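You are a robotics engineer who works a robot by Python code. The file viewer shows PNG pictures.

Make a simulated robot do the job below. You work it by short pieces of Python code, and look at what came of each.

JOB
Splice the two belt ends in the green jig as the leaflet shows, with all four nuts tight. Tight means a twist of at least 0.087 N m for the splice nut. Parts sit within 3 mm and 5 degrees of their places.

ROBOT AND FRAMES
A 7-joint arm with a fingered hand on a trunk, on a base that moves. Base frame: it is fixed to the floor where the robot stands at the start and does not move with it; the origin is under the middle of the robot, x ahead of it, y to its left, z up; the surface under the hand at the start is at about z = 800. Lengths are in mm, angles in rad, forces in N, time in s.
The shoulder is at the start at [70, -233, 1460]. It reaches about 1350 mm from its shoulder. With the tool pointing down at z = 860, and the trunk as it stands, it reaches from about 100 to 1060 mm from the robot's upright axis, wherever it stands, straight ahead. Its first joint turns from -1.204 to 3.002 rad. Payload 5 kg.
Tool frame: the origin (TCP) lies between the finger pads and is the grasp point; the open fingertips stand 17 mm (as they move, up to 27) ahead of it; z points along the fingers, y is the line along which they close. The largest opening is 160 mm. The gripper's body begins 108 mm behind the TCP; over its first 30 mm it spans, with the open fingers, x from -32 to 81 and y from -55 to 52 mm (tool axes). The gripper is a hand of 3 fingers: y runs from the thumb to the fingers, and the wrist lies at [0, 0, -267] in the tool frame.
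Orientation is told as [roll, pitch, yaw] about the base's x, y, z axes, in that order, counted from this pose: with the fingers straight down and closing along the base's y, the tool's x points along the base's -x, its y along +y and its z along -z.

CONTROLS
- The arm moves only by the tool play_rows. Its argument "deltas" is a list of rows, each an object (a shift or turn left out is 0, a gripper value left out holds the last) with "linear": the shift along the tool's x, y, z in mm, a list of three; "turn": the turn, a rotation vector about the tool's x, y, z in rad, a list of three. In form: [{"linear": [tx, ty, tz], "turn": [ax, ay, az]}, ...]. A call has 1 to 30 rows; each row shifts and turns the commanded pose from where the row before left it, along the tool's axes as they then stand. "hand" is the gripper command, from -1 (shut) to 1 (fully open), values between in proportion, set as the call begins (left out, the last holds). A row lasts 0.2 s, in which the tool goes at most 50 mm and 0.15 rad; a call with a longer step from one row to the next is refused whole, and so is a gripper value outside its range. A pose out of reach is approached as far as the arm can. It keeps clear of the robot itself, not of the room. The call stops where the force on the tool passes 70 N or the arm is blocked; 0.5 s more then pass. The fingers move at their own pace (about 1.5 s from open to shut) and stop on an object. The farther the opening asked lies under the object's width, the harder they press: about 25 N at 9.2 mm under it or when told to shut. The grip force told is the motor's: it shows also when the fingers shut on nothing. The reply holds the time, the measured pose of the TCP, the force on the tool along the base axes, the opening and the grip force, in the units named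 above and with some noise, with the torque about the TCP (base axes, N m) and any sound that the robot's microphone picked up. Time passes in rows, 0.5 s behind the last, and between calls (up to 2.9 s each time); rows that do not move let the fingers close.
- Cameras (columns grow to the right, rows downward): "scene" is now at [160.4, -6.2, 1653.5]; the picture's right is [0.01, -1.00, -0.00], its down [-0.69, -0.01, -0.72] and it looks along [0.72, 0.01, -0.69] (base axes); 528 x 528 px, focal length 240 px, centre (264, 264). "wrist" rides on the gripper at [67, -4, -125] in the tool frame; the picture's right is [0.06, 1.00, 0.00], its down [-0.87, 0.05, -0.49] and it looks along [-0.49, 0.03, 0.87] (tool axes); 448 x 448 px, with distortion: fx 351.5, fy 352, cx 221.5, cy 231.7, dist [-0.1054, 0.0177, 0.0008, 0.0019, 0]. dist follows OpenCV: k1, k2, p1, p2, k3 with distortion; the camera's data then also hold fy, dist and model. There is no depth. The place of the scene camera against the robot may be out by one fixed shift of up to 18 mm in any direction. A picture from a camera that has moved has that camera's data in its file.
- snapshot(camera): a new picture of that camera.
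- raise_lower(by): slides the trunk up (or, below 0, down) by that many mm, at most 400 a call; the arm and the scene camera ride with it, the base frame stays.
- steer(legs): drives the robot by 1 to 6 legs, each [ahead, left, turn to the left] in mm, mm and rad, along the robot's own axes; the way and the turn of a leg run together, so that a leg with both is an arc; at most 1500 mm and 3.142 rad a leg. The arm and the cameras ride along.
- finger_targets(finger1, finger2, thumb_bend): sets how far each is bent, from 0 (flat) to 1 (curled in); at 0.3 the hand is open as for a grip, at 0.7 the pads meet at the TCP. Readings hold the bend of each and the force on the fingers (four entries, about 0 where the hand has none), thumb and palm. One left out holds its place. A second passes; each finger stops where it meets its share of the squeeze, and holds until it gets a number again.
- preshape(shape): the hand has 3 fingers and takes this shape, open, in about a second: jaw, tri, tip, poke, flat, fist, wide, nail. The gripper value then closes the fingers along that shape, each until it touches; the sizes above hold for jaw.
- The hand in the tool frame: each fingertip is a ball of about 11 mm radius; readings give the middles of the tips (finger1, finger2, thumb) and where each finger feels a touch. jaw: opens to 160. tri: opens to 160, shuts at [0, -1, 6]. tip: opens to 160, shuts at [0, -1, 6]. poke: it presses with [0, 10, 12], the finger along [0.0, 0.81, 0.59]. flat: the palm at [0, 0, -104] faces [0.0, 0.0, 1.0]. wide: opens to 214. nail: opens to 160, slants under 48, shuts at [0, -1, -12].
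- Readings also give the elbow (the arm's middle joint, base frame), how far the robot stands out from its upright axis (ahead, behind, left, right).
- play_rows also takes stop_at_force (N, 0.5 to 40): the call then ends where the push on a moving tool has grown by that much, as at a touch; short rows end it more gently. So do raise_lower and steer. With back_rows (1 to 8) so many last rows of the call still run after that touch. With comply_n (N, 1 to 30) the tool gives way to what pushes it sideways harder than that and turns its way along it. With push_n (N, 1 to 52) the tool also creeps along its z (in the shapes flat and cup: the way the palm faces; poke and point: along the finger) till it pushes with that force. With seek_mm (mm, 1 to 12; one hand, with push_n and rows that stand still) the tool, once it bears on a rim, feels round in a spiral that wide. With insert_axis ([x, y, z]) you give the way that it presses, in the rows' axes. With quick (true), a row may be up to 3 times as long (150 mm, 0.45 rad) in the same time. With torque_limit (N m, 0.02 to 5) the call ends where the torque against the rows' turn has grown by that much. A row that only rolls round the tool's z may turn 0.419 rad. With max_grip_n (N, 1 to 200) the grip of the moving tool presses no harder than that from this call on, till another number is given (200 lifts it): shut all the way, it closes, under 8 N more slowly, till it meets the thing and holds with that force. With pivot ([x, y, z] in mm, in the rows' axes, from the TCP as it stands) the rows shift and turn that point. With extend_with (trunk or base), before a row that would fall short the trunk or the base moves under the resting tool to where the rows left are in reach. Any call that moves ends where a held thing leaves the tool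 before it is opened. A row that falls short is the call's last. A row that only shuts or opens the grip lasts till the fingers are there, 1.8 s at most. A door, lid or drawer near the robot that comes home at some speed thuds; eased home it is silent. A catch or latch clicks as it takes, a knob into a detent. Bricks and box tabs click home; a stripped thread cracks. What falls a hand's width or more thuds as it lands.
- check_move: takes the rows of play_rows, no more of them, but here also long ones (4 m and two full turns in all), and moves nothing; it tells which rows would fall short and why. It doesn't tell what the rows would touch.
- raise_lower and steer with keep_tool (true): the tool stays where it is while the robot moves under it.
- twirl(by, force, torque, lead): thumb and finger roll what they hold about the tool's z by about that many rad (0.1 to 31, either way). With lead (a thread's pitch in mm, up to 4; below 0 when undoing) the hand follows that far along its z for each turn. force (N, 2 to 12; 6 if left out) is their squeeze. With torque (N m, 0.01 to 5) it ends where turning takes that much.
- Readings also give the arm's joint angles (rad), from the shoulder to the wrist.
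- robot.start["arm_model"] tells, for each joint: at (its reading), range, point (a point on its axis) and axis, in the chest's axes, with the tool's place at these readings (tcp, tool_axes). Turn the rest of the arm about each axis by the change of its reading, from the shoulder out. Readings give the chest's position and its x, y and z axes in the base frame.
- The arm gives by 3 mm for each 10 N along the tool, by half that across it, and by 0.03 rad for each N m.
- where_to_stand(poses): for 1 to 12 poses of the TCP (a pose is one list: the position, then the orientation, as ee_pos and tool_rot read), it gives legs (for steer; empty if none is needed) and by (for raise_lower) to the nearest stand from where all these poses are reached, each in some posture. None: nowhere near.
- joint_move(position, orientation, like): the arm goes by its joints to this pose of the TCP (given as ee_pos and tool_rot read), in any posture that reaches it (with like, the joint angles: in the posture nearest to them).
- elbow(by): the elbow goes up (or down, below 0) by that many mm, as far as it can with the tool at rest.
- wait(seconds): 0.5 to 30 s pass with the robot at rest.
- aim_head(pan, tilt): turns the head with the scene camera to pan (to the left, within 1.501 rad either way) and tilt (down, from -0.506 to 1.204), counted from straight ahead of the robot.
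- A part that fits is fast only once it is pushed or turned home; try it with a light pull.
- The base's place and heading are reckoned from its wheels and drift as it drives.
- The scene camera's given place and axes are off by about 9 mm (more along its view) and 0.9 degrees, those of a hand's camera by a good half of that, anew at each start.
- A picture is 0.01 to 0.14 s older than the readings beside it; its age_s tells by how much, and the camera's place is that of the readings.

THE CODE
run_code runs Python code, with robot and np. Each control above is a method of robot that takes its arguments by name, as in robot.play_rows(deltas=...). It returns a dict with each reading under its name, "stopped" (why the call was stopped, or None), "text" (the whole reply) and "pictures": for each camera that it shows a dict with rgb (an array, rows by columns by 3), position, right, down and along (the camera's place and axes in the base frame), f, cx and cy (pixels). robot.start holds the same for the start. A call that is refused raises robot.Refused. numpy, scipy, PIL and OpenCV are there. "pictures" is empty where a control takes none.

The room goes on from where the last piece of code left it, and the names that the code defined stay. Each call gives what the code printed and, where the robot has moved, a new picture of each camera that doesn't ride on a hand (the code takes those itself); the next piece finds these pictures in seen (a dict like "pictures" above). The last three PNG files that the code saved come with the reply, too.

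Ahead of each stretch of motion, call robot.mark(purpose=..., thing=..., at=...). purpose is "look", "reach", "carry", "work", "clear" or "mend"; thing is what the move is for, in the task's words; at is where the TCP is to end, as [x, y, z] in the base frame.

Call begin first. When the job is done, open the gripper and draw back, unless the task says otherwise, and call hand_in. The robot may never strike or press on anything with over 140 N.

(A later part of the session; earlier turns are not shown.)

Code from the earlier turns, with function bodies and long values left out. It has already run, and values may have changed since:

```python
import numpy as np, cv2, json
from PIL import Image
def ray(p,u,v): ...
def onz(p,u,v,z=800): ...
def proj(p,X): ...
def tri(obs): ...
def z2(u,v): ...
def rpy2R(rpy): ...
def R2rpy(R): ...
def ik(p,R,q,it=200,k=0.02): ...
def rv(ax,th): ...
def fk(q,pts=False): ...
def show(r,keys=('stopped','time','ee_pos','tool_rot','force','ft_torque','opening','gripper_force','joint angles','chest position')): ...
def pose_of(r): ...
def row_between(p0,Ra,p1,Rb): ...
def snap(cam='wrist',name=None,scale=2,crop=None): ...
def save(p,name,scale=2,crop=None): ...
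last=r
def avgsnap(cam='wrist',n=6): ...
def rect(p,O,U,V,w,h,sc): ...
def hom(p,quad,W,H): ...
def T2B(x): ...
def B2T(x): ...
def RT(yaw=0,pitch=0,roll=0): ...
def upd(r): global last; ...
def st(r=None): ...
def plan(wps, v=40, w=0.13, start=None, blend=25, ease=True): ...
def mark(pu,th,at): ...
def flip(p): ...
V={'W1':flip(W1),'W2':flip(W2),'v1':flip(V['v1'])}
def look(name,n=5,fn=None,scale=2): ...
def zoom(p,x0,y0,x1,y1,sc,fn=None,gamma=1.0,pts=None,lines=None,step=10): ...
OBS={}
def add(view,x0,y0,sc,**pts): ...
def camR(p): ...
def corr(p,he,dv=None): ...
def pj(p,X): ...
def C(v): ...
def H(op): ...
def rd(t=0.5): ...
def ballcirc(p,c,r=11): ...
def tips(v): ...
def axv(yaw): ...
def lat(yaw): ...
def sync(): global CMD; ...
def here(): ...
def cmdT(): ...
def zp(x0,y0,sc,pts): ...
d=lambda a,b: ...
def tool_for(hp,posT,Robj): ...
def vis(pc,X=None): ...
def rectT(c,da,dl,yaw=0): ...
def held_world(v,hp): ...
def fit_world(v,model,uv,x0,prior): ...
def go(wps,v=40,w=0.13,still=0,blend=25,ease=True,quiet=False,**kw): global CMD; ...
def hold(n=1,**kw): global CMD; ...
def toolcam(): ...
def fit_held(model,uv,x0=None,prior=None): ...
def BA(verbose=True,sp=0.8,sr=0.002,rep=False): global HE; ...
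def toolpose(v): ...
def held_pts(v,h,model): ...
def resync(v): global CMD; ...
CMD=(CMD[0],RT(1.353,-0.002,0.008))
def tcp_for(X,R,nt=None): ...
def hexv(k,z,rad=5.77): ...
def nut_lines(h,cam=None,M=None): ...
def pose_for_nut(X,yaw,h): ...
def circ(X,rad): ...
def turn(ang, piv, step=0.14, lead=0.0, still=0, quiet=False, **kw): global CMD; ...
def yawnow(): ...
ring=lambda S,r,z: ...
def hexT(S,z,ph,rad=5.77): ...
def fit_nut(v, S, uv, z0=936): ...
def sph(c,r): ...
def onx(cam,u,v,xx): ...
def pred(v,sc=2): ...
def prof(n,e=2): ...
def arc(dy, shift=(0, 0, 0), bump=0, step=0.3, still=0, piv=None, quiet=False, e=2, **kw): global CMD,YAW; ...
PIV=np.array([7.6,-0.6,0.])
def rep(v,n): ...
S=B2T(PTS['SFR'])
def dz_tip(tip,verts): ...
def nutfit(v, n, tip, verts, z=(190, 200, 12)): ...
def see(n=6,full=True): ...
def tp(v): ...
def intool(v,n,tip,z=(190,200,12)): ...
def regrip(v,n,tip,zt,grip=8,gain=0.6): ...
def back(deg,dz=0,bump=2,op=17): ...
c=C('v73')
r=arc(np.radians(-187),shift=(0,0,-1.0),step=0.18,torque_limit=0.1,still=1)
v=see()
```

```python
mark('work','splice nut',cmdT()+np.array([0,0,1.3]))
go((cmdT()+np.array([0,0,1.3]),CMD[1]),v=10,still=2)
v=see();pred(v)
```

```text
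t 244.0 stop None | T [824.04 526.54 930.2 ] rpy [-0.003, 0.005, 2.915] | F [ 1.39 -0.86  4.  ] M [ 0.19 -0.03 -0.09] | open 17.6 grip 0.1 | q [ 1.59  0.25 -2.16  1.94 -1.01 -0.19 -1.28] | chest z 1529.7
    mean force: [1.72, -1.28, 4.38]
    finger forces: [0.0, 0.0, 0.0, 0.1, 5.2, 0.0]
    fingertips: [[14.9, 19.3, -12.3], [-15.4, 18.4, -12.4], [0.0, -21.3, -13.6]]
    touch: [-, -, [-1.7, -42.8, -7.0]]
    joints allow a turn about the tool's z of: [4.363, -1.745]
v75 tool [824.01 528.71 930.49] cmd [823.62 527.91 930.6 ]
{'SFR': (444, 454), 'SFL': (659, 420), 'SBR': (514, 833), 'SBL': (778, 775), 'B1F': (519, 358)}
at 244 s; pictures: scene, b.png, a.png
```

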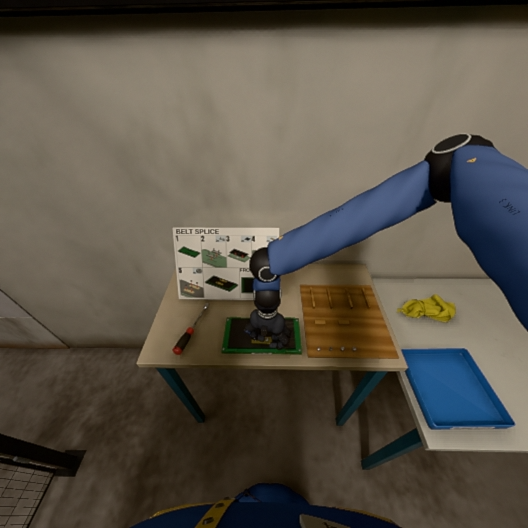

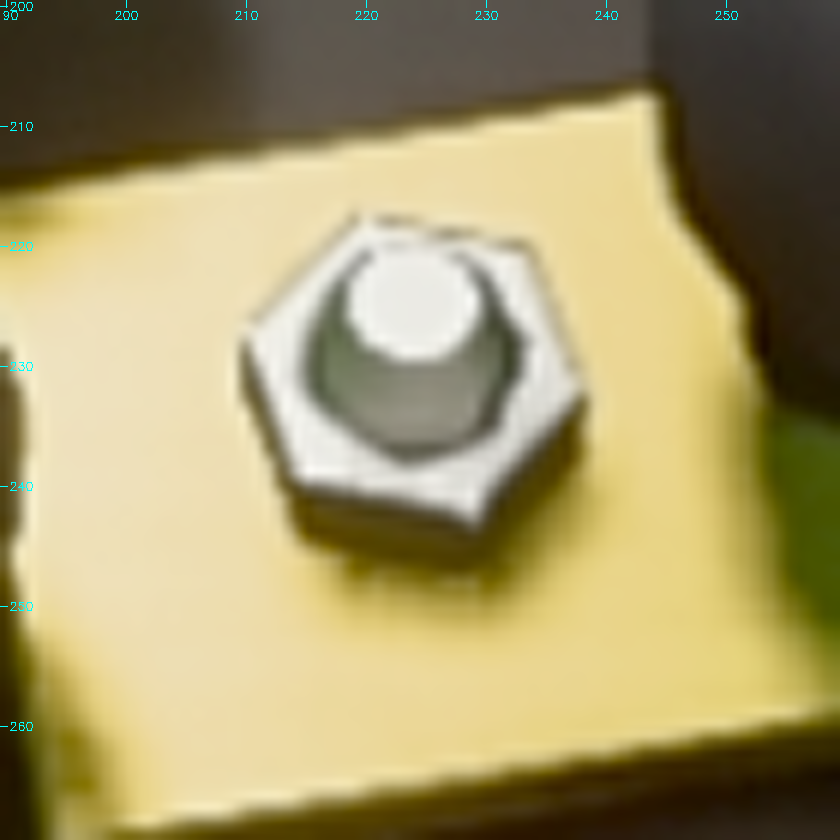

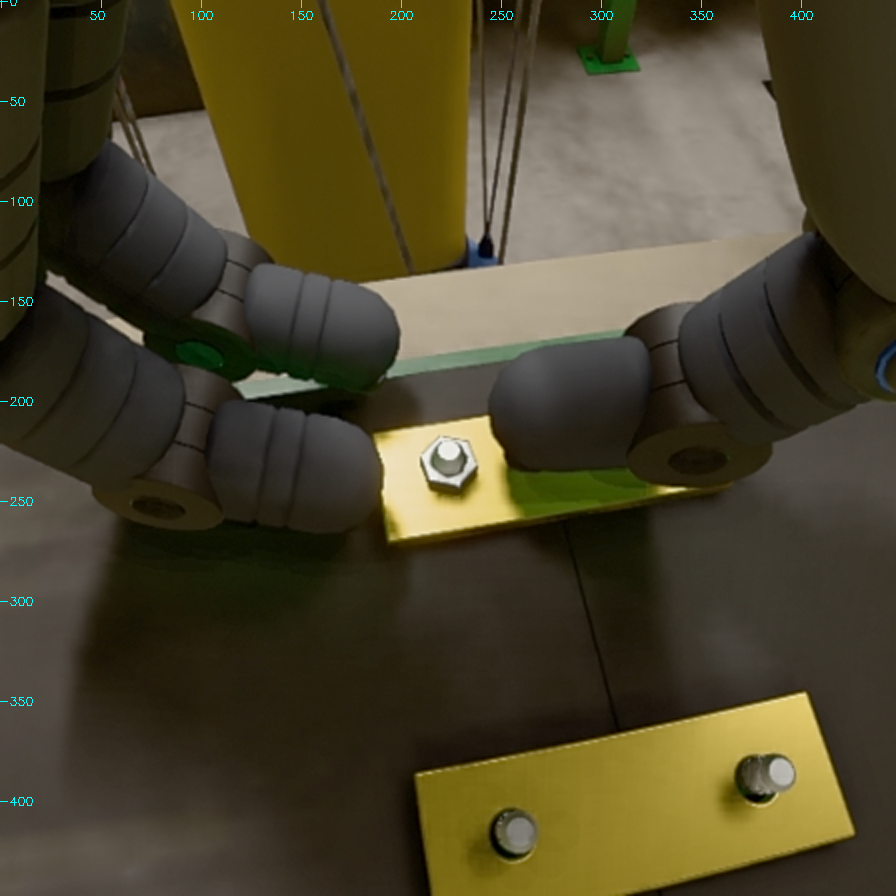

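```python
def regrip2(axis,grip=8,n=3):
    global CMD
    p,R=CMD;d=R.T@(T2B(axis)-(p+R@PIV));CMD=(p+R@d,R)
    r=upd(robot.play_rows(deltas=[{'linear':d.tolist()}]+[{'linear':[0,0,0]}]*n,hand=-1,max_grip_n=grip));print('  grip',r['finger forces'],r.get('touch'),B2T(r['force']));return r
nutfit('v75','SFR',(413,298),[(358,213),(526,242),(587,392),(478,528),(292,482),(241,337)]);del OBS[('v75','SFR')]
mark('work','splice nut',tcp_for([S[0],S[1],929.5],RT(np.radians(137)),PIV))
regrip2([830.4,527.8,931.0])
r=arc(np.radians(-30),shift=(0,0,-1.2),step=0.12,still=3)
v=see();pred(v)
```

```text
v75 nut top 933.03 (tip-4.56) flats 39.9
  grip [4.2, 0.0, 0.0, 0.1, 6.7, 0.0] [[8.3, 5.0, -2.4], None, [6.7, -4.4, -2.0]] [ 0.25 -0.66  4.1 ]
t 247.4 stop None | T [824.85 532.62 930.  ] rpy [-0.001, 0.001, 2.39] | F [-0.26  0.12  2.6 ] M [-0.05 -0.01 -0.02] | open 0.9 grip 8.1 | q [ 1.54  0.27 -2.1   1.92 -1.08 -0.21 -0.78] | chest z 1534.3
    mean force: [0.16, -0.38, 3.37]
    finger forces: [6.8, 0.0, 0.0, 0.0, 6.5, 0.0]
    fingertips: [[14.6, 11.9, -10.8], [-14.7, 5.7, -13.8], [-0.4, -13.3, -12.6]]
    touch: [[9.4, 5.7, -1.6], -, [7.4, -5.1, -2.5]]
    joints allow a turn about the tool's z of: [3.84, -2.269]
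    yaw 137.0 axis cmd [830.4 527.8 929.8]
v76 tool [824.17 533.27 929.09] cmd [824.43 532.54 929.8 ]
{'SFR': (442, 458), 'SFL': (601, 339), 'SBR': (705, 741), 'SBL': (860, 571), 'B1F': (438, 346), 'B1B': (877, 785), 'sFL': (771, 138)}
at 247 s; pictures: scene, b.png, a.png
```

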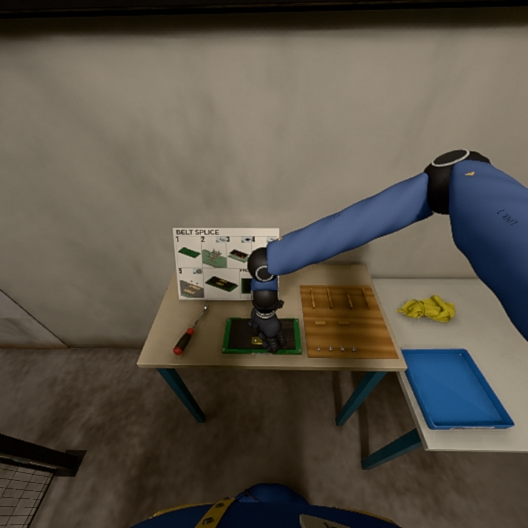

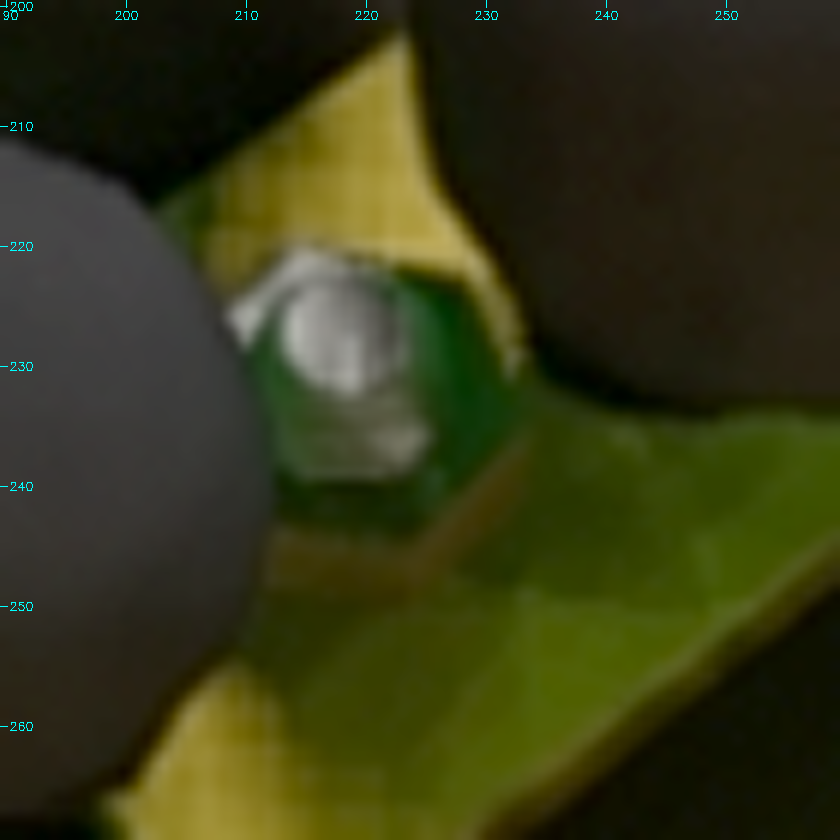

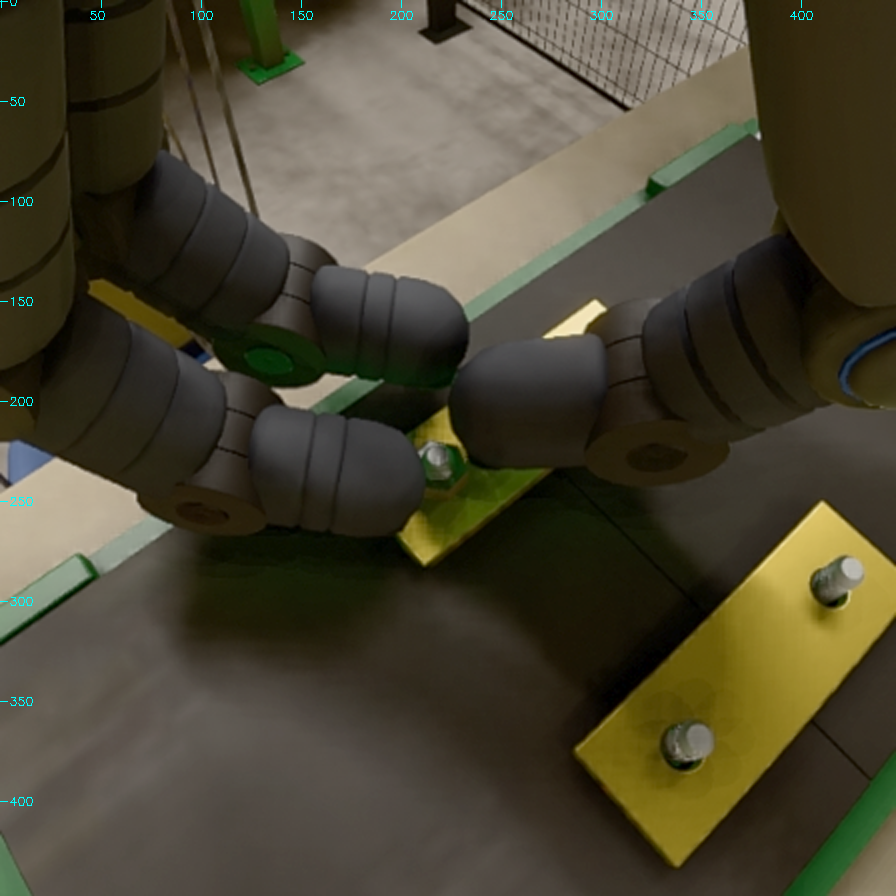

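```python
def mz(r):
    # torque on the tool about the nut's axis (+ = against a clockwise turn)
    p,R=pose_of(r);d=R@PIV/1000;F=np.array(r.get('mean force',r['force']));return r['ft_torque'][2]-(d[0]*F[1]-d[1]*F[0])
mark('work','splice nut',tcp_for([S[0],S[1],929.5],RT(np.radians(47)),PIV))
hold(2,hand=-1,max_grip_n=20)
r=arc(np.radians(-90),step=0.06,torque_limit=0.10,still=1,e=1);print('Mz',mz(r))
v=see();pred(v)
```

```text
t 248.0 stop None | T [825.21 533.07 930.1 ] rpy [-0.001, 0.001, 2.39] | F [-0.14  0.37  4.1 ] M [-0.05 -0.07  0.02] | open 0.0 grip 19.6 | q [ 1.54  0.27 -2.1   1.92 -1.08 -0.21 -0.78] | chest z 1534.3
    mean force: [0.39, 0.16, 3.55]
    finger forces: [13.8, 0.0, 0.0, 0.0, 15.6, 0.0]
    fingertips: [[14.8, 12.8, -11.1], [-14.7, 1.9, -16.2], [-0.1, -11.8, -13.4]]
    touch: [[8.9, 5.8, -2.8], -, [5.6, -4.9, -3.0]]
    joints allow a turn about the tool's z of: [3.84, -2.269]
t 255.5 stop None | T [835.25 532.79 930.8 ] rpy [-0.006, 0.002, 0.824] | F [ 3.56 -0.37  3.8 ] M [-0.03  0.02  0.12] | open 0.0 grip 19.8 | q [ 1.43  0.32 -1.93  1.88 -1.23 -0.26  0.73] | chest z 1531.7
    finger forces: [15.8, 0.0, 0.0, 0.0, 20.2, 0.0]
    fingertips: [[15.0, 11.4, -9.9], [-15.2, 0.6, -16.6], [0.2, -13.2, -13.1]]
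    touch: [[8.8, 5.9, -0.9], -, [6.1, -5.5, -2.1]]
    joints allow a turn about the tool's z of: [2.269, -3.84]
    yaw 47.0 axis cmd [830.4 527.8 929.8]
Mz 0.09695450042278769
v77 tool [836.21 532.39 931.81] cmd [835.14 533.77 929.8 ]
{'SFR': (434, 460), 'SFL': (309, 320), 'SBR': (662, 293), 'SBL': (532, 187), 'B1F': (263, 493), 'B1B': (657, 225), 'sFL': (34, 185), 'sBL': (362, 31)}
at 256 s; pictures: scene, b.png, a.png
```

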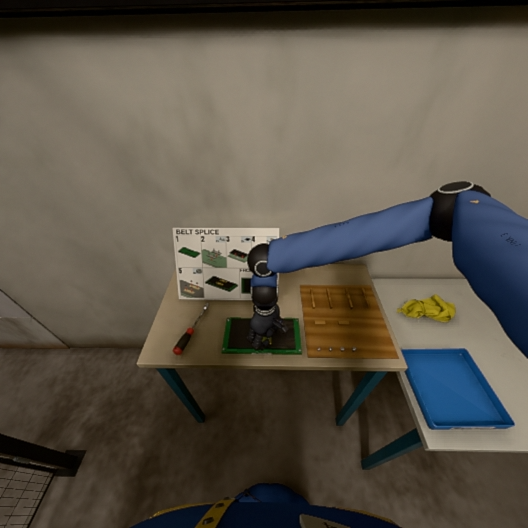

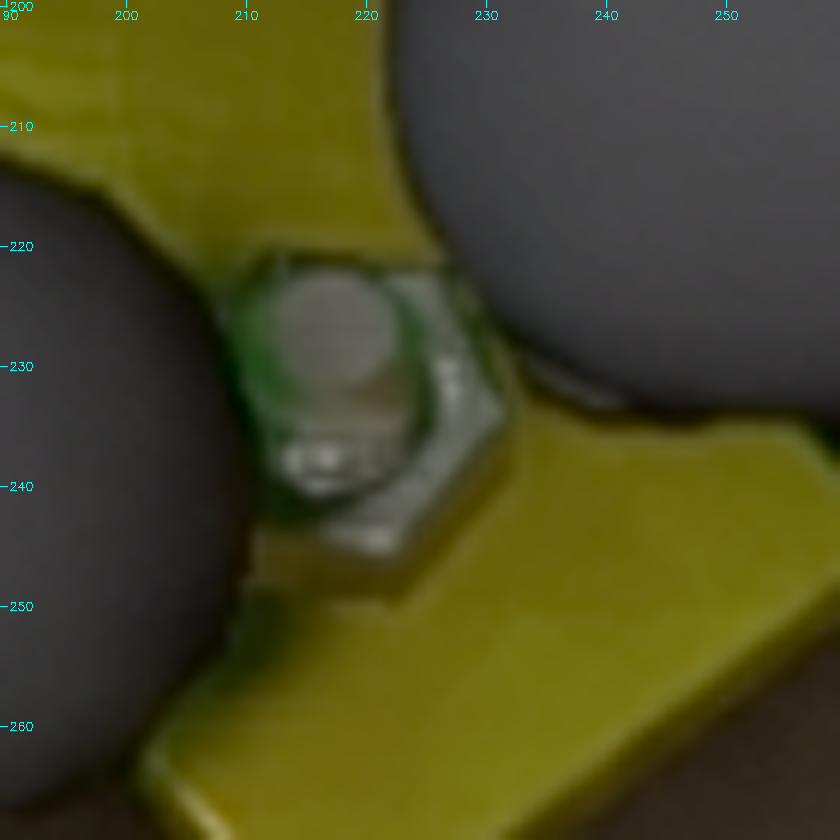

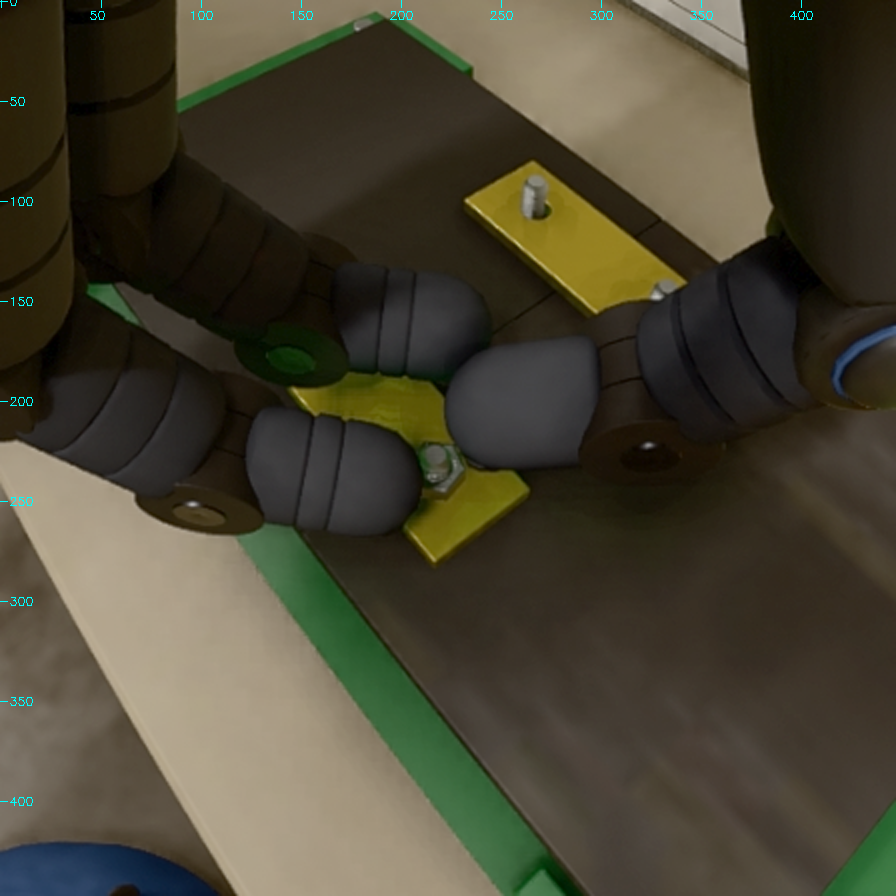

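```python
def torque(n=5):
    rs=[upd(robot.wait(seconds=0.5)) for _ in range(n)]
    m=[mz(r) for r in rs];print('Mz about nut',np.round(m,3).tolist(),'mean %.3f'%np.mean(m),'F',B2T(np.mean([r['force'] for r in rs],0)),'M',np.round(B2T(np.mean([r['ft_torque'] for r in rs],0)),3).tolist(),rs[-1]['finger forces'],rs[-1].get('touch'));return np.mean(m)
torque(4);print(last['text'])
```

```text
Mz about nut [0.06, 0.067, 0.109, 0.096] mean 0.083 F [ 3.68 -0.56  3.77] M [-0.051, 0.021, 0.105] [15.7, 0.0, 0.1, 0.0, 20.1, 0.0] [[9.1, 5.0, -1.6], None, [5.9, -4.9, -2.4]]
time: 257.6
ee_pos: [969.4, 204.4, 930.8]
tool_rot: [-0.006, 0.002, 0.464]
force: [3.6, -1.8, 4.1]
mean force: [3.11, -1.85, 4.15]
ft_torque: [-0.06, 0.04, 0.12]
opening: 0.0
gripper_force: 19.8
shape: nail
bend: [0.73, 0.78, 0.84]
finger forces: [15.7, 0.0, 0.1, 0.0, 20.1, 0.0]
fingertips: [[15.0, 11.4, -9.9], [-15.2, 0.6, -16.6], [0.2, -13.2, -13.1]]
touch: [[9.1, 5.0, -1.6], -, [5.9, -4.9, -2.4]]
joint angles: [1.426, 0.319, -1.93, 1.885, -1.232, -0.262, 0.728]
elbow: [838.2, -167.0, 1438.1]
trunk travel left (down, up): [-921.0, 19.0]
robot x, y, heading: [399.3, 400.0, -0.36]
stands out: [690.0, 280.0, 280.0, 463.0]
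chest position: [406.6, 390.8, 1531.7]
chest axes: [[0.9369, -0.3496, -0.0048], [0.3497, 0.9369, 0.0025], [0.0037, -0.004, 1.0]]
head pan, tilt: [0.012, 0.763]
at 258 s; pictures: scene
```

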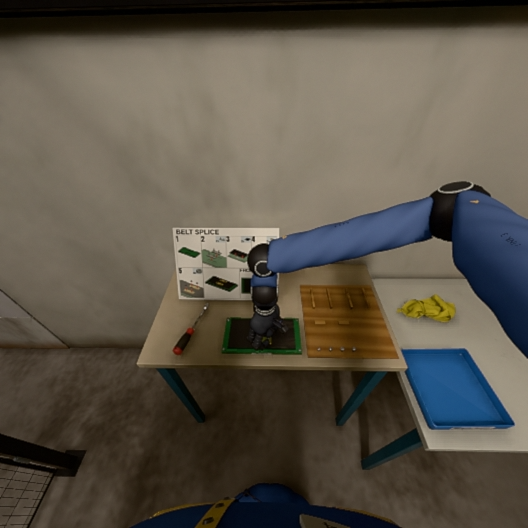

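```python
mark('work','splice nut',tcp_for([S[0],S[1],930],RT(np.radians(32)),PIV))
r=arc(np.radians(-15),step=0.04,torque_limit=0.05,still=1,e=1);print('Mz',mz(r))
torque(4)
v=see()
```

```text
t 259.8 stop None | T [836.24 529.32 929.7 ] rpy [-0.005, 0.002, 0.562] | F [ 5.08 -1.29  3.6 ] M [-0.04  0.01  0.14] | open 0.0 grip 20.2 | q [ 1.41  0.33 -1.91  1.88 -1.25 -0.27  0.98] | chest z 1532.4
    finger forces: [17.0, 0.0, 0.0, 0.0, 22.6, 0.1]
    fingertips: [[15.0, 11.4, -9.9], [-15.2, 0.6, -16.6], [-0.2, -12.9, -11.9]]
    touch: [[8.9, 5.5, -1.4], -, [6.1, -4.4, -1.3]]
    joints allow a turn about the tool's z of: [2.094, -4.189]
    yaw 32.0 axis cmd [830.4 527.8 929.8]
Mz 0.10894072659054224
Mz about nut [0.122, 0.094, 0.113, 0.101] mean 0.108 F [ 5.19 -0.8   4.42] M [-0.037, 0.007, 0.135] [16.7, 0.1, 0.0, 0.1, 22.3, 0.1] [[8.9, 5.1, -0.8], None, [4.8, -4.7, -1.7]]
v78 tool [836.3  531.39 930.44] cmd [836.53 532.34 929.8 ]
at 262 s; pictures: scene, b.png, a.png
```

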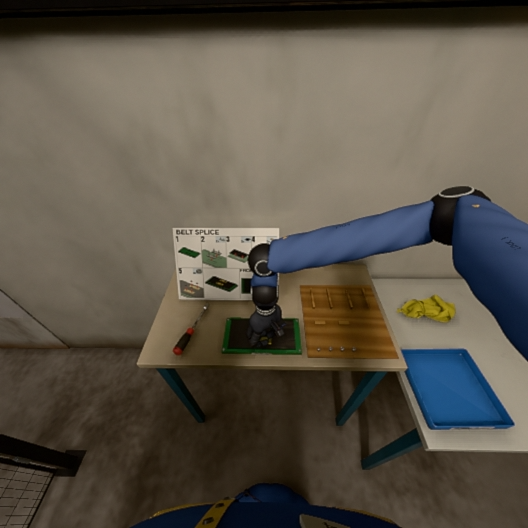

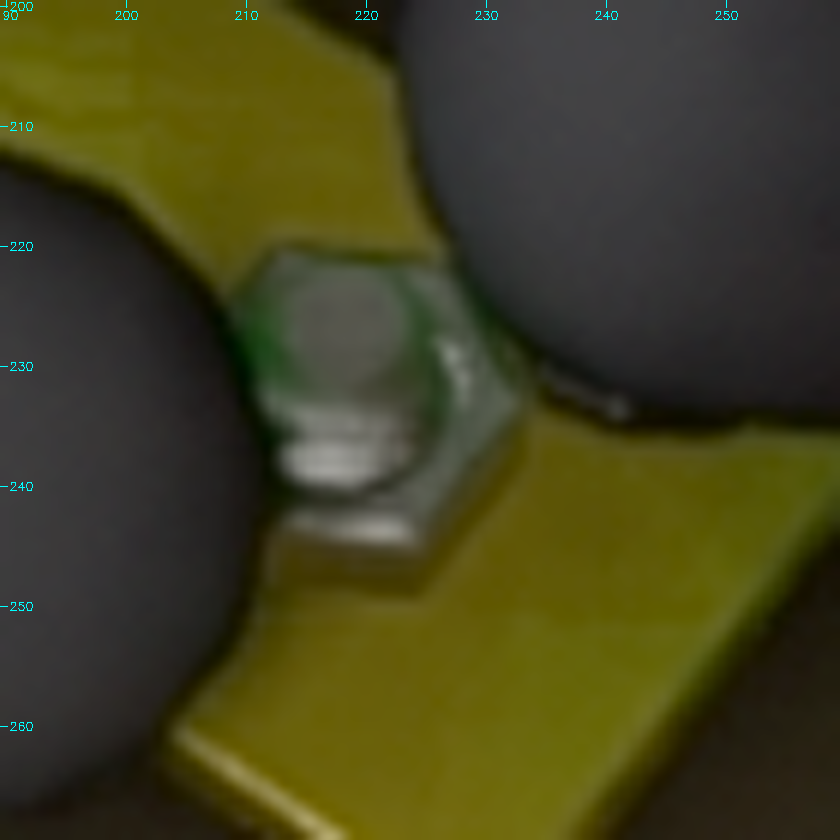

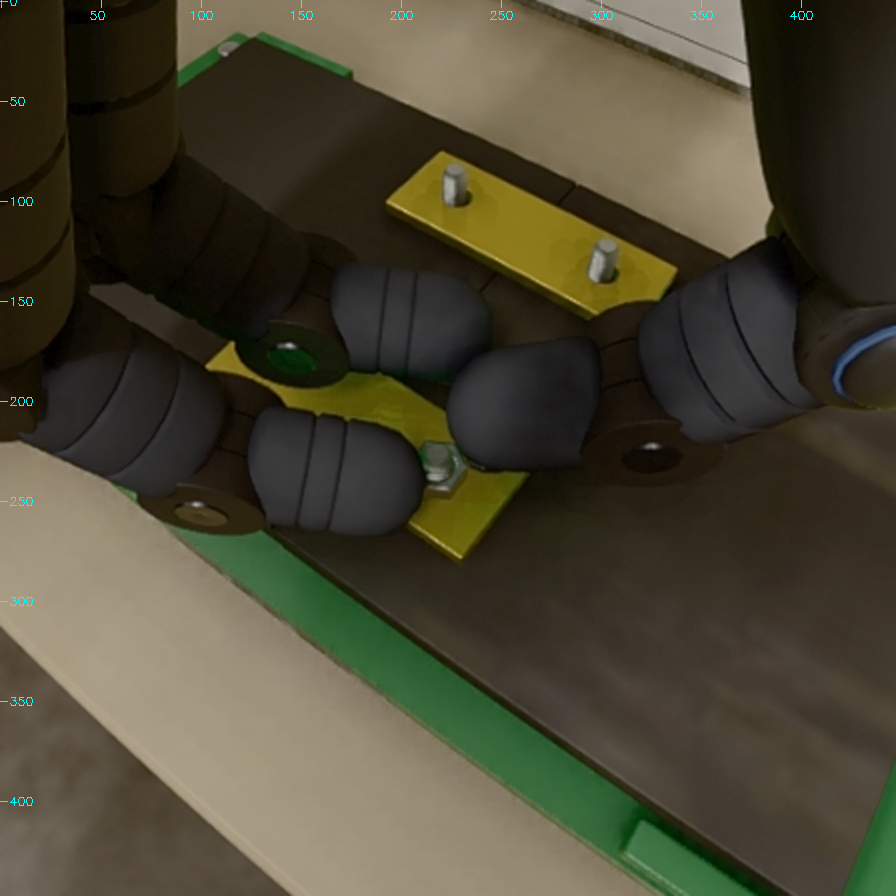

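```python
mark('work','splice nut',tcp_for([S[0],S[1],930],RT(np.radians(14)),PIV))
r=arc(np.radians(-18),step=0.045,torque_limit=0.06,still=1,e=1);print('Mz',mz(r))
torque(4)
v=see()
```

```text
t 263.8 stop None | T [835.66 528.88 929.8 ] rpy [-0.008, -0.002, 0.251] | F [ 0.62 -1.37  4.  ] M [-0.04 -0.    0.01] | open 0.0 grip 20.2 | q [ 1.44  0.32 -1.94  1.89 -1.23 -0.26  1.3 ] | chest z 1529.0
    finger forces: [13.8, 0.0, 0.1, 0.0, 16.4, 0.0]
    fingertips: [[15.2, 12.0, -12.5], [-15.2, 0.6, -16.6], [-0.2, -12.9, -11.9]]
    touch: [[9.3, 3.6, -2.1], -, [4.6, -6.4, -0.8]]
    joints allow a turn about the tool's z of: [1.745, -4.538]
    yaw 14.0 axis cmd [830.4 527.8 929.8]
Mz -0.0014072057159861782
Mz about nut [0.007, -0.02, -0.022, -0.033] mean -0.017 F [ 1.01 -1.76  3.55] M [-0.032, 0.007, -0.005] [13.1, 0.0, 0.0, 0.0, 15.9, 0.0] [[8.4, 4.5, -2.0], None, [5.4, -5.9, -1.3]]
v79 tool [835.9  530.18 928.32] cmd [837.63 530.22 929.8 ]
at 266 s; pictures: scene, b.png, a.png
```

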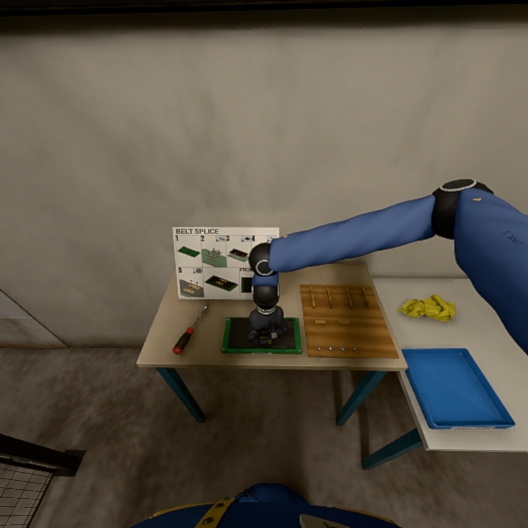

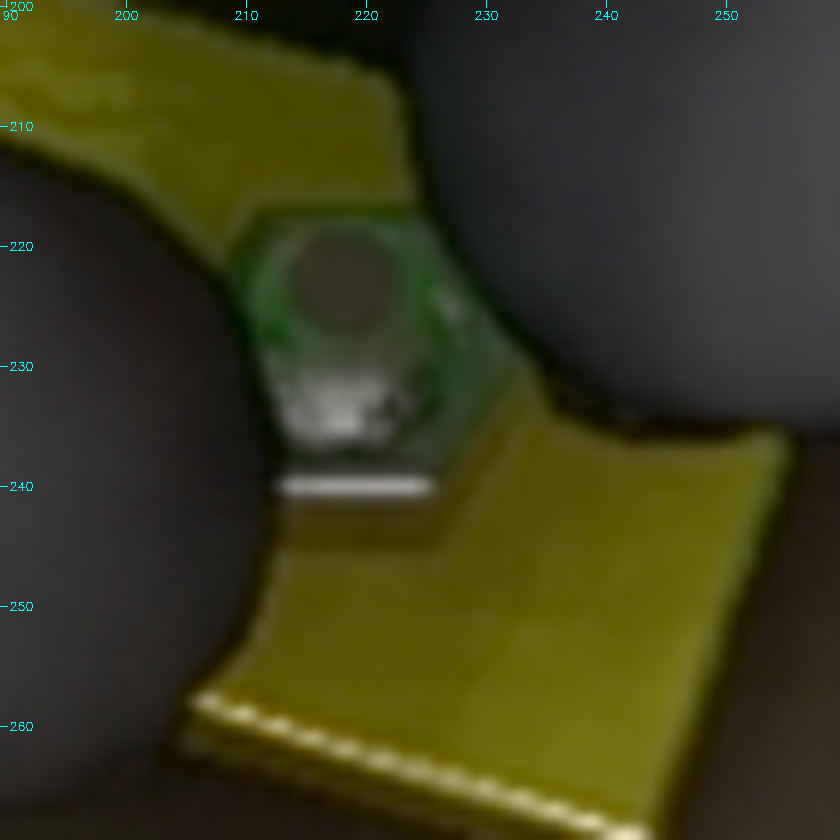

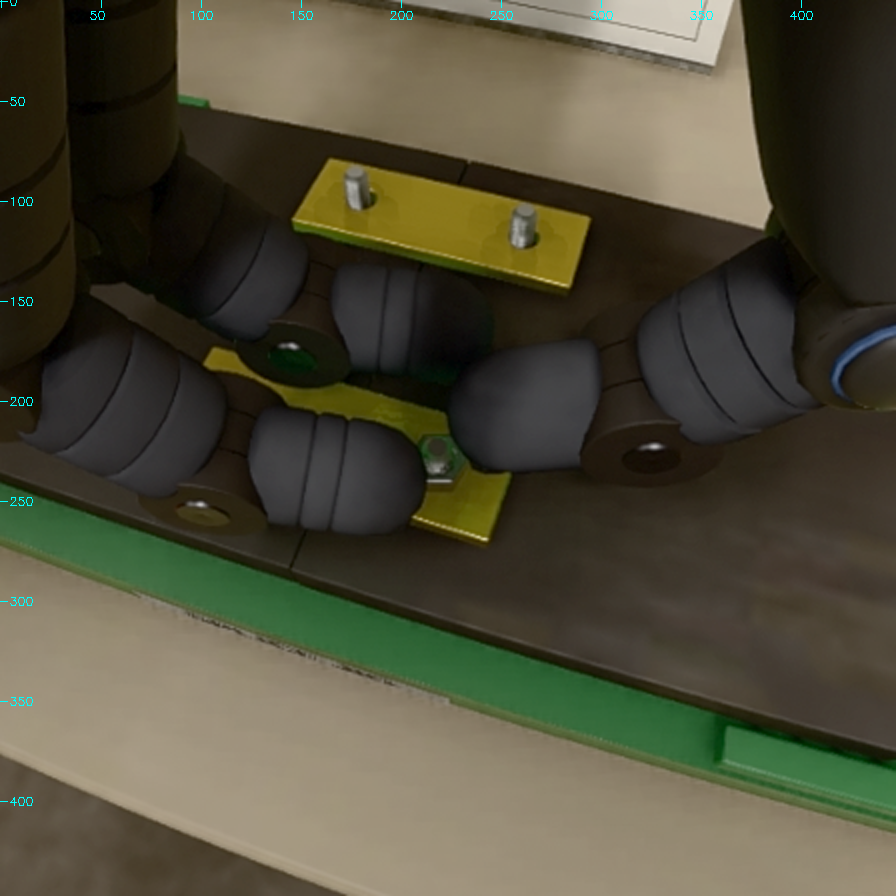

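```python
print(r['text']);print([k for k in r])
ims=[zoom(V[v],195,205,250,260,8,None,gamma=0.5) for v in('v76','v77','v78','v79')]
Image.fromarray(np.vstack([np.hstack(ims[:2]),np.hstack(ims[2:])])).save('a.png')
for v in('v77','v78','v79'):pred(v)
zoom(V['v79'],60,60,320,300,4,'b.png',gamma=0.6,step=50)
```

```text
time: 263.8
ee_pos: [968.4, 200.6, 929.8]
tool_rot: [-0.008, -0.002, -0.109]
force: [0.1, -1.5, 4.0]
ft_torque: [-0.04, 0.01, 0.01]
opening: 0.0
gripper_force: 20.2
shape: nail
bend: [0.74, 0.79, 0.61]
finger forces: [13.8, 0.0, 0.1, 0.0, 16.4, 0.0]
fingertips: [[15.2, 12.0, -12.5], [-15.2, 0.6, -16.6], [-0.2, -12.9, -11.9]]
touch: [[9.3, 3.6, -2.1], -, [4.6, -6.4, -0.8]]
joint angles: [1.435, 0.323, -1.939, 1.89, -1.227, -0.257, 1.3]
elbow: [837.0, -173.3, 1441.2]
joints allow a turn about the tool's z of: [1.745, -4.538]
trunk travel left (down, up): [-921.0, 19.0]
robot x, y, heading: [399.3, 400.0, -0.36]
stands out: [690.0, 280.0, 280.0, 466.0]
chest position: [406.4, 392.4, 1529.0]
chest axes: [[0.9369, -0.3496, -0.0047], [0.3496, 0.9369, 0.0025], [0.0035, -0.004, 1.0]]
head pan, tilt: [0.012, 0.763]
['stopped', 'text', 'time', 'ee_pos', 'tool_rot', 'force', 'ft_torque', 'opening', 'gripper_force', 'shape', 'bend', 'finger forces', 'fingertips', 'touch', 'joint angles', 'elbow', "joints allow a turn about the tool's z of", 'trunk travel left (down, up)', 'robot x, y, heading', 'stands out', 'chest position', 'chest axes', 'head pan, tilt', 'pictures']
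{'SFR': (434, 460), 'SFL': (309, 320), 'SBR': (662, 293), 'SBL': (532, 187), 'B1F': (263, 493), 'B1B': (657, 225), 'sFL': (34, 185), 'sBL': (362, 31)}
{'SFR': (439, 455), 'SFL': (272, 346), 'SBR': (606, 247), 'SBL': (454, 171), 'B1F': (269, 531), 'B1B': (576, 186), 'sBL': (229, 50)}
{'SFR': (445, 445), 'SFL': (238, 385), 'SBR': (530, 208), 'SBL': (358, 170), 'B1F': (292, 572), 'B1B': (472, 159), 'sBL': (69, 104)}
at 266 s; pictures: a.png, b.png
```

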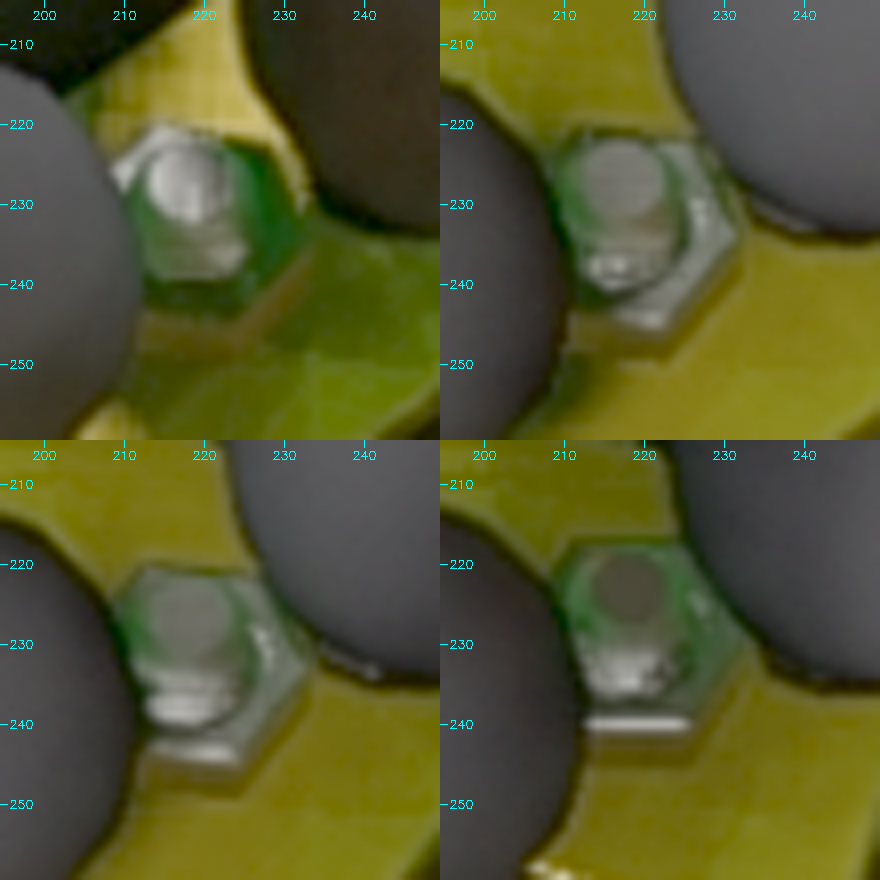

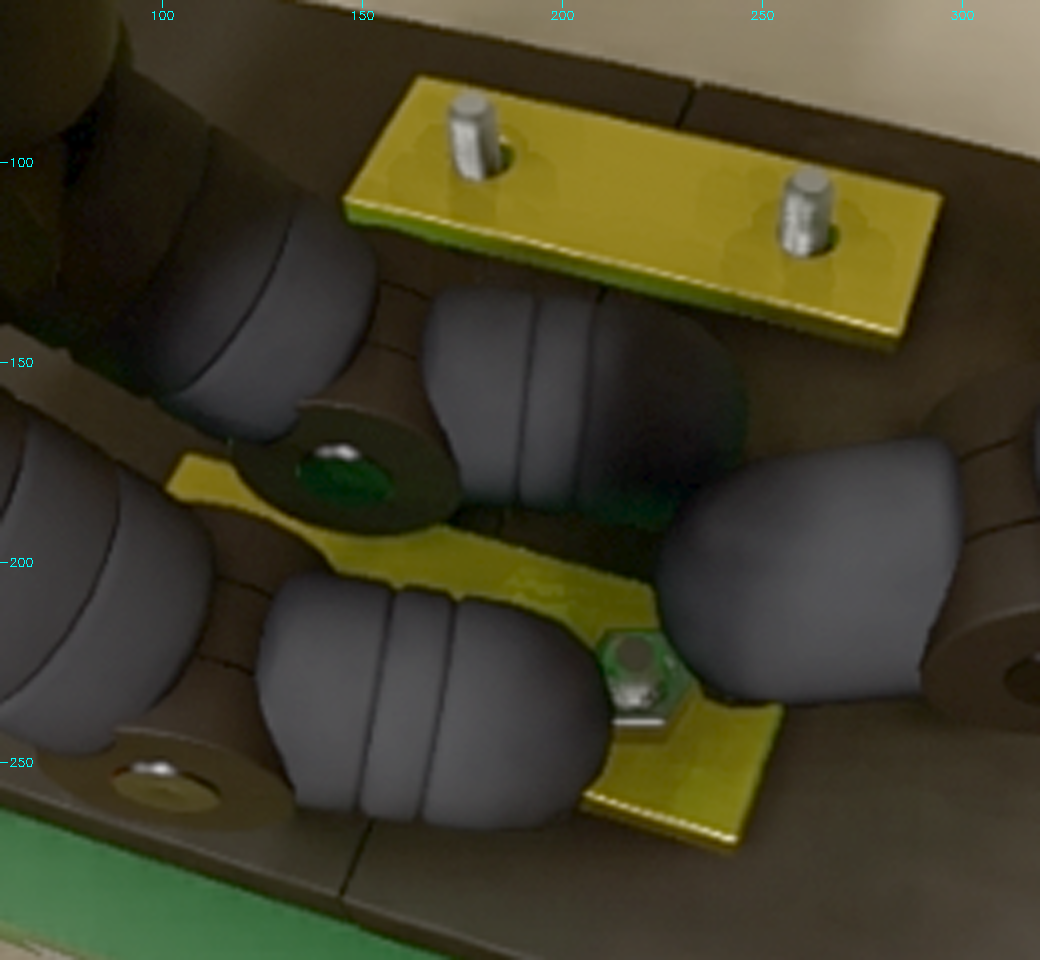

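```python
mark('work','splice nut',tcp_for([S[0],S[1],930],RT(np.radians(6)),PIV))
r=arc(np.radians(-8),step=0.025,torque_limit=0.13,still=1,e=1);print('Mz',mz(r))
torque(3)
v=see()
ims=[zoom(V[v_],195,205,250,260,8,None,gamma=0.5) for v_ in('v79',v)]
Image.fromarray(np.hstack(ims)).save('b.png')
```

```text
t 267.5 stop None | T [835.85 527.24 928.6 ] rpy [-0.003, -0.004, 0.11] | F [-0.66 -2.49 -0.4 ] M [-0.03 -0.02  0.06] | open 0.0 grip 19.9 | q [ 1.42  0.33 -1.92  1.89 -1.24 -0.26  1.44] | chest z 1529.0
    finger forces: [15.2, 0.0, 0.0, 0.0, 22.7, 0.0]
    fingertips: [[14.9, 11.5, -11.7], [-15.2, 0.6, -16.6], [-0.2, -12.9, -11.9]]
    touch: [[9.4, 4.2, -2.6], -, [3.0, -4.9, -0.3]]
    joints allow a turn about the tool's z of: [1.571, -4.538]
    yaw 6.0 axis cmd [830.4 527.8 929.8]
Mz 0.04227617123550012
Mz about nut [0.027, -0.024, 0.02] mean 0.008 F [-0.98  0.63  1.5 ] M [-0.008, -0.017, 0.007] [8.5, 0.0, 0.0, 0.0, 10.1, 0.0] [[8.5, 4.1, -1.9], None, [3.8, -6.1, 0.2]]
v80 tool [834.75 528.72 929.52] cmd [837.9  529.19 929.8 ]
at 269 s; pictures: scene, a.png, b.png
```

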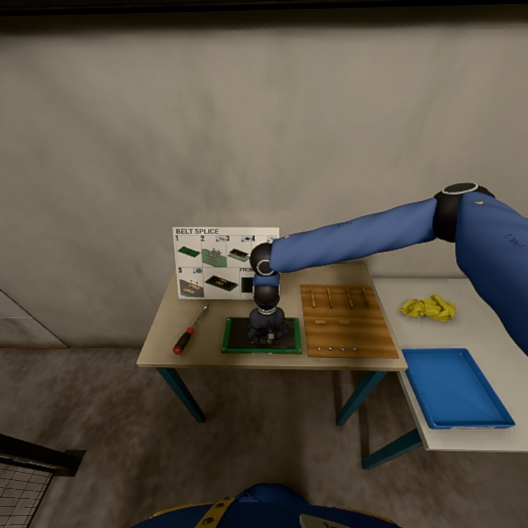

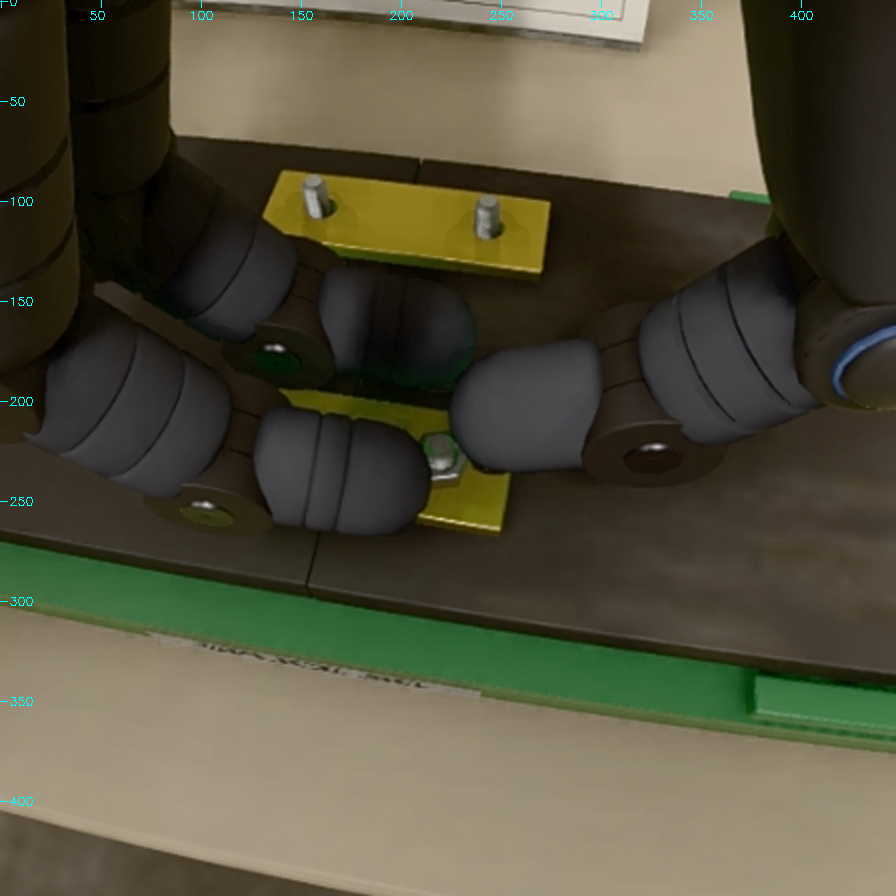

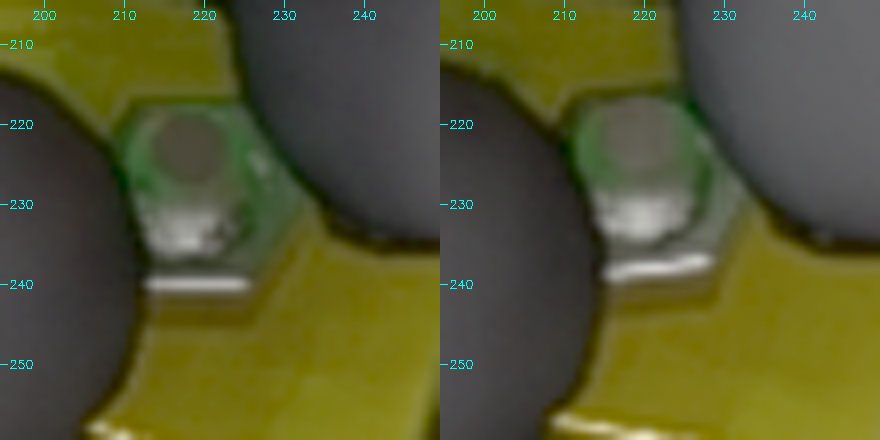

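```python
mark('work','splice nut',tcp_for([S[0],S[1],929.5],RT(np.radians(87)),PIV))
hold(1,hand=H(15))
P0,R=tp('v80');c=cmdT()
p,R=CMD;ax=B2T(p+R@PIV)
def ax_pose(ax,yaw): R=RT(np.radians(yaw));return (tcp_for(ax,R,PIV),R)
sh=np.array([1.2,0.3,0])
go([ax_pose(ax+[0,0,5.5],8)]+[ax_pose(ax+sh+[0,0,5.5],y) for y in(25,45,62)]+[ax_pose(ax+sh+[0,0,-0.3],87)],v=20,w=0.14,blend=3,still=1);YAW=np.radians(87)
v=see();pred(v)
```

```text
t 270.4 stop None | T [835.9  527.37 928.5 ] rpy [-0.003, -0.004, 0.109] | F [ 0.39 -0.18  0.6 ] M [-0.02 -0.03 -0.01] | open 15.4 grip 0.0 | q [ 1.42  0.33 -1.92  1.89 -1.24 -0.26  1.44] | chest z 1529.0
    mean force: [-0.27, 0.12, 0.3]
    finger forces: [0.0, 0.0, 0.0, 0.0, 0.1, 0.0]
    fingertips: [[15.1, 18.7, -11.7], [-15.0, 18.1, -12.0], [0.3, -19.7, -13.0]]
    joints allow a turn about the tool's z of: [1.571, -4.538]
t 273.2 stop None | T [830.11 533.96 927.7 ] rpy [-0.007, 0.0, 1.523] | F [-0.91  0.72  0.5 ] M [ 0.02  0.02 -0.01] | open 15.4 grip 0.0 | q [ 1.52  0.27 -2.07  1.9  -1.1  -0.22  0.08] | chest z 1533.5
    finger forces: [0.1, 0.0, 0.0, 0.0, 0.0, 0.0]
    fingertips: [[15.1, 18.7, -11.7], [-15.0, 18.1, -12.0], [-0.3, -18.7, -12.8]]
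    joints allow a turn about the tool's z of: [2.967, -3.142]
v81 tool [830.02 535.72 928.17] cmd [831.4  535.72 929.5 ]
{'SFR': (444, 454), 'SFL': (446, 276), 'SBR': (786, 456), 'SBL': (743, 283), 'B1F': (317, 392), 'B1B': (858, 398), 'sFL': (361, 61), 'sBL': (726, 70)}
at 273 s; pictures: scene, b.png, a.png
```

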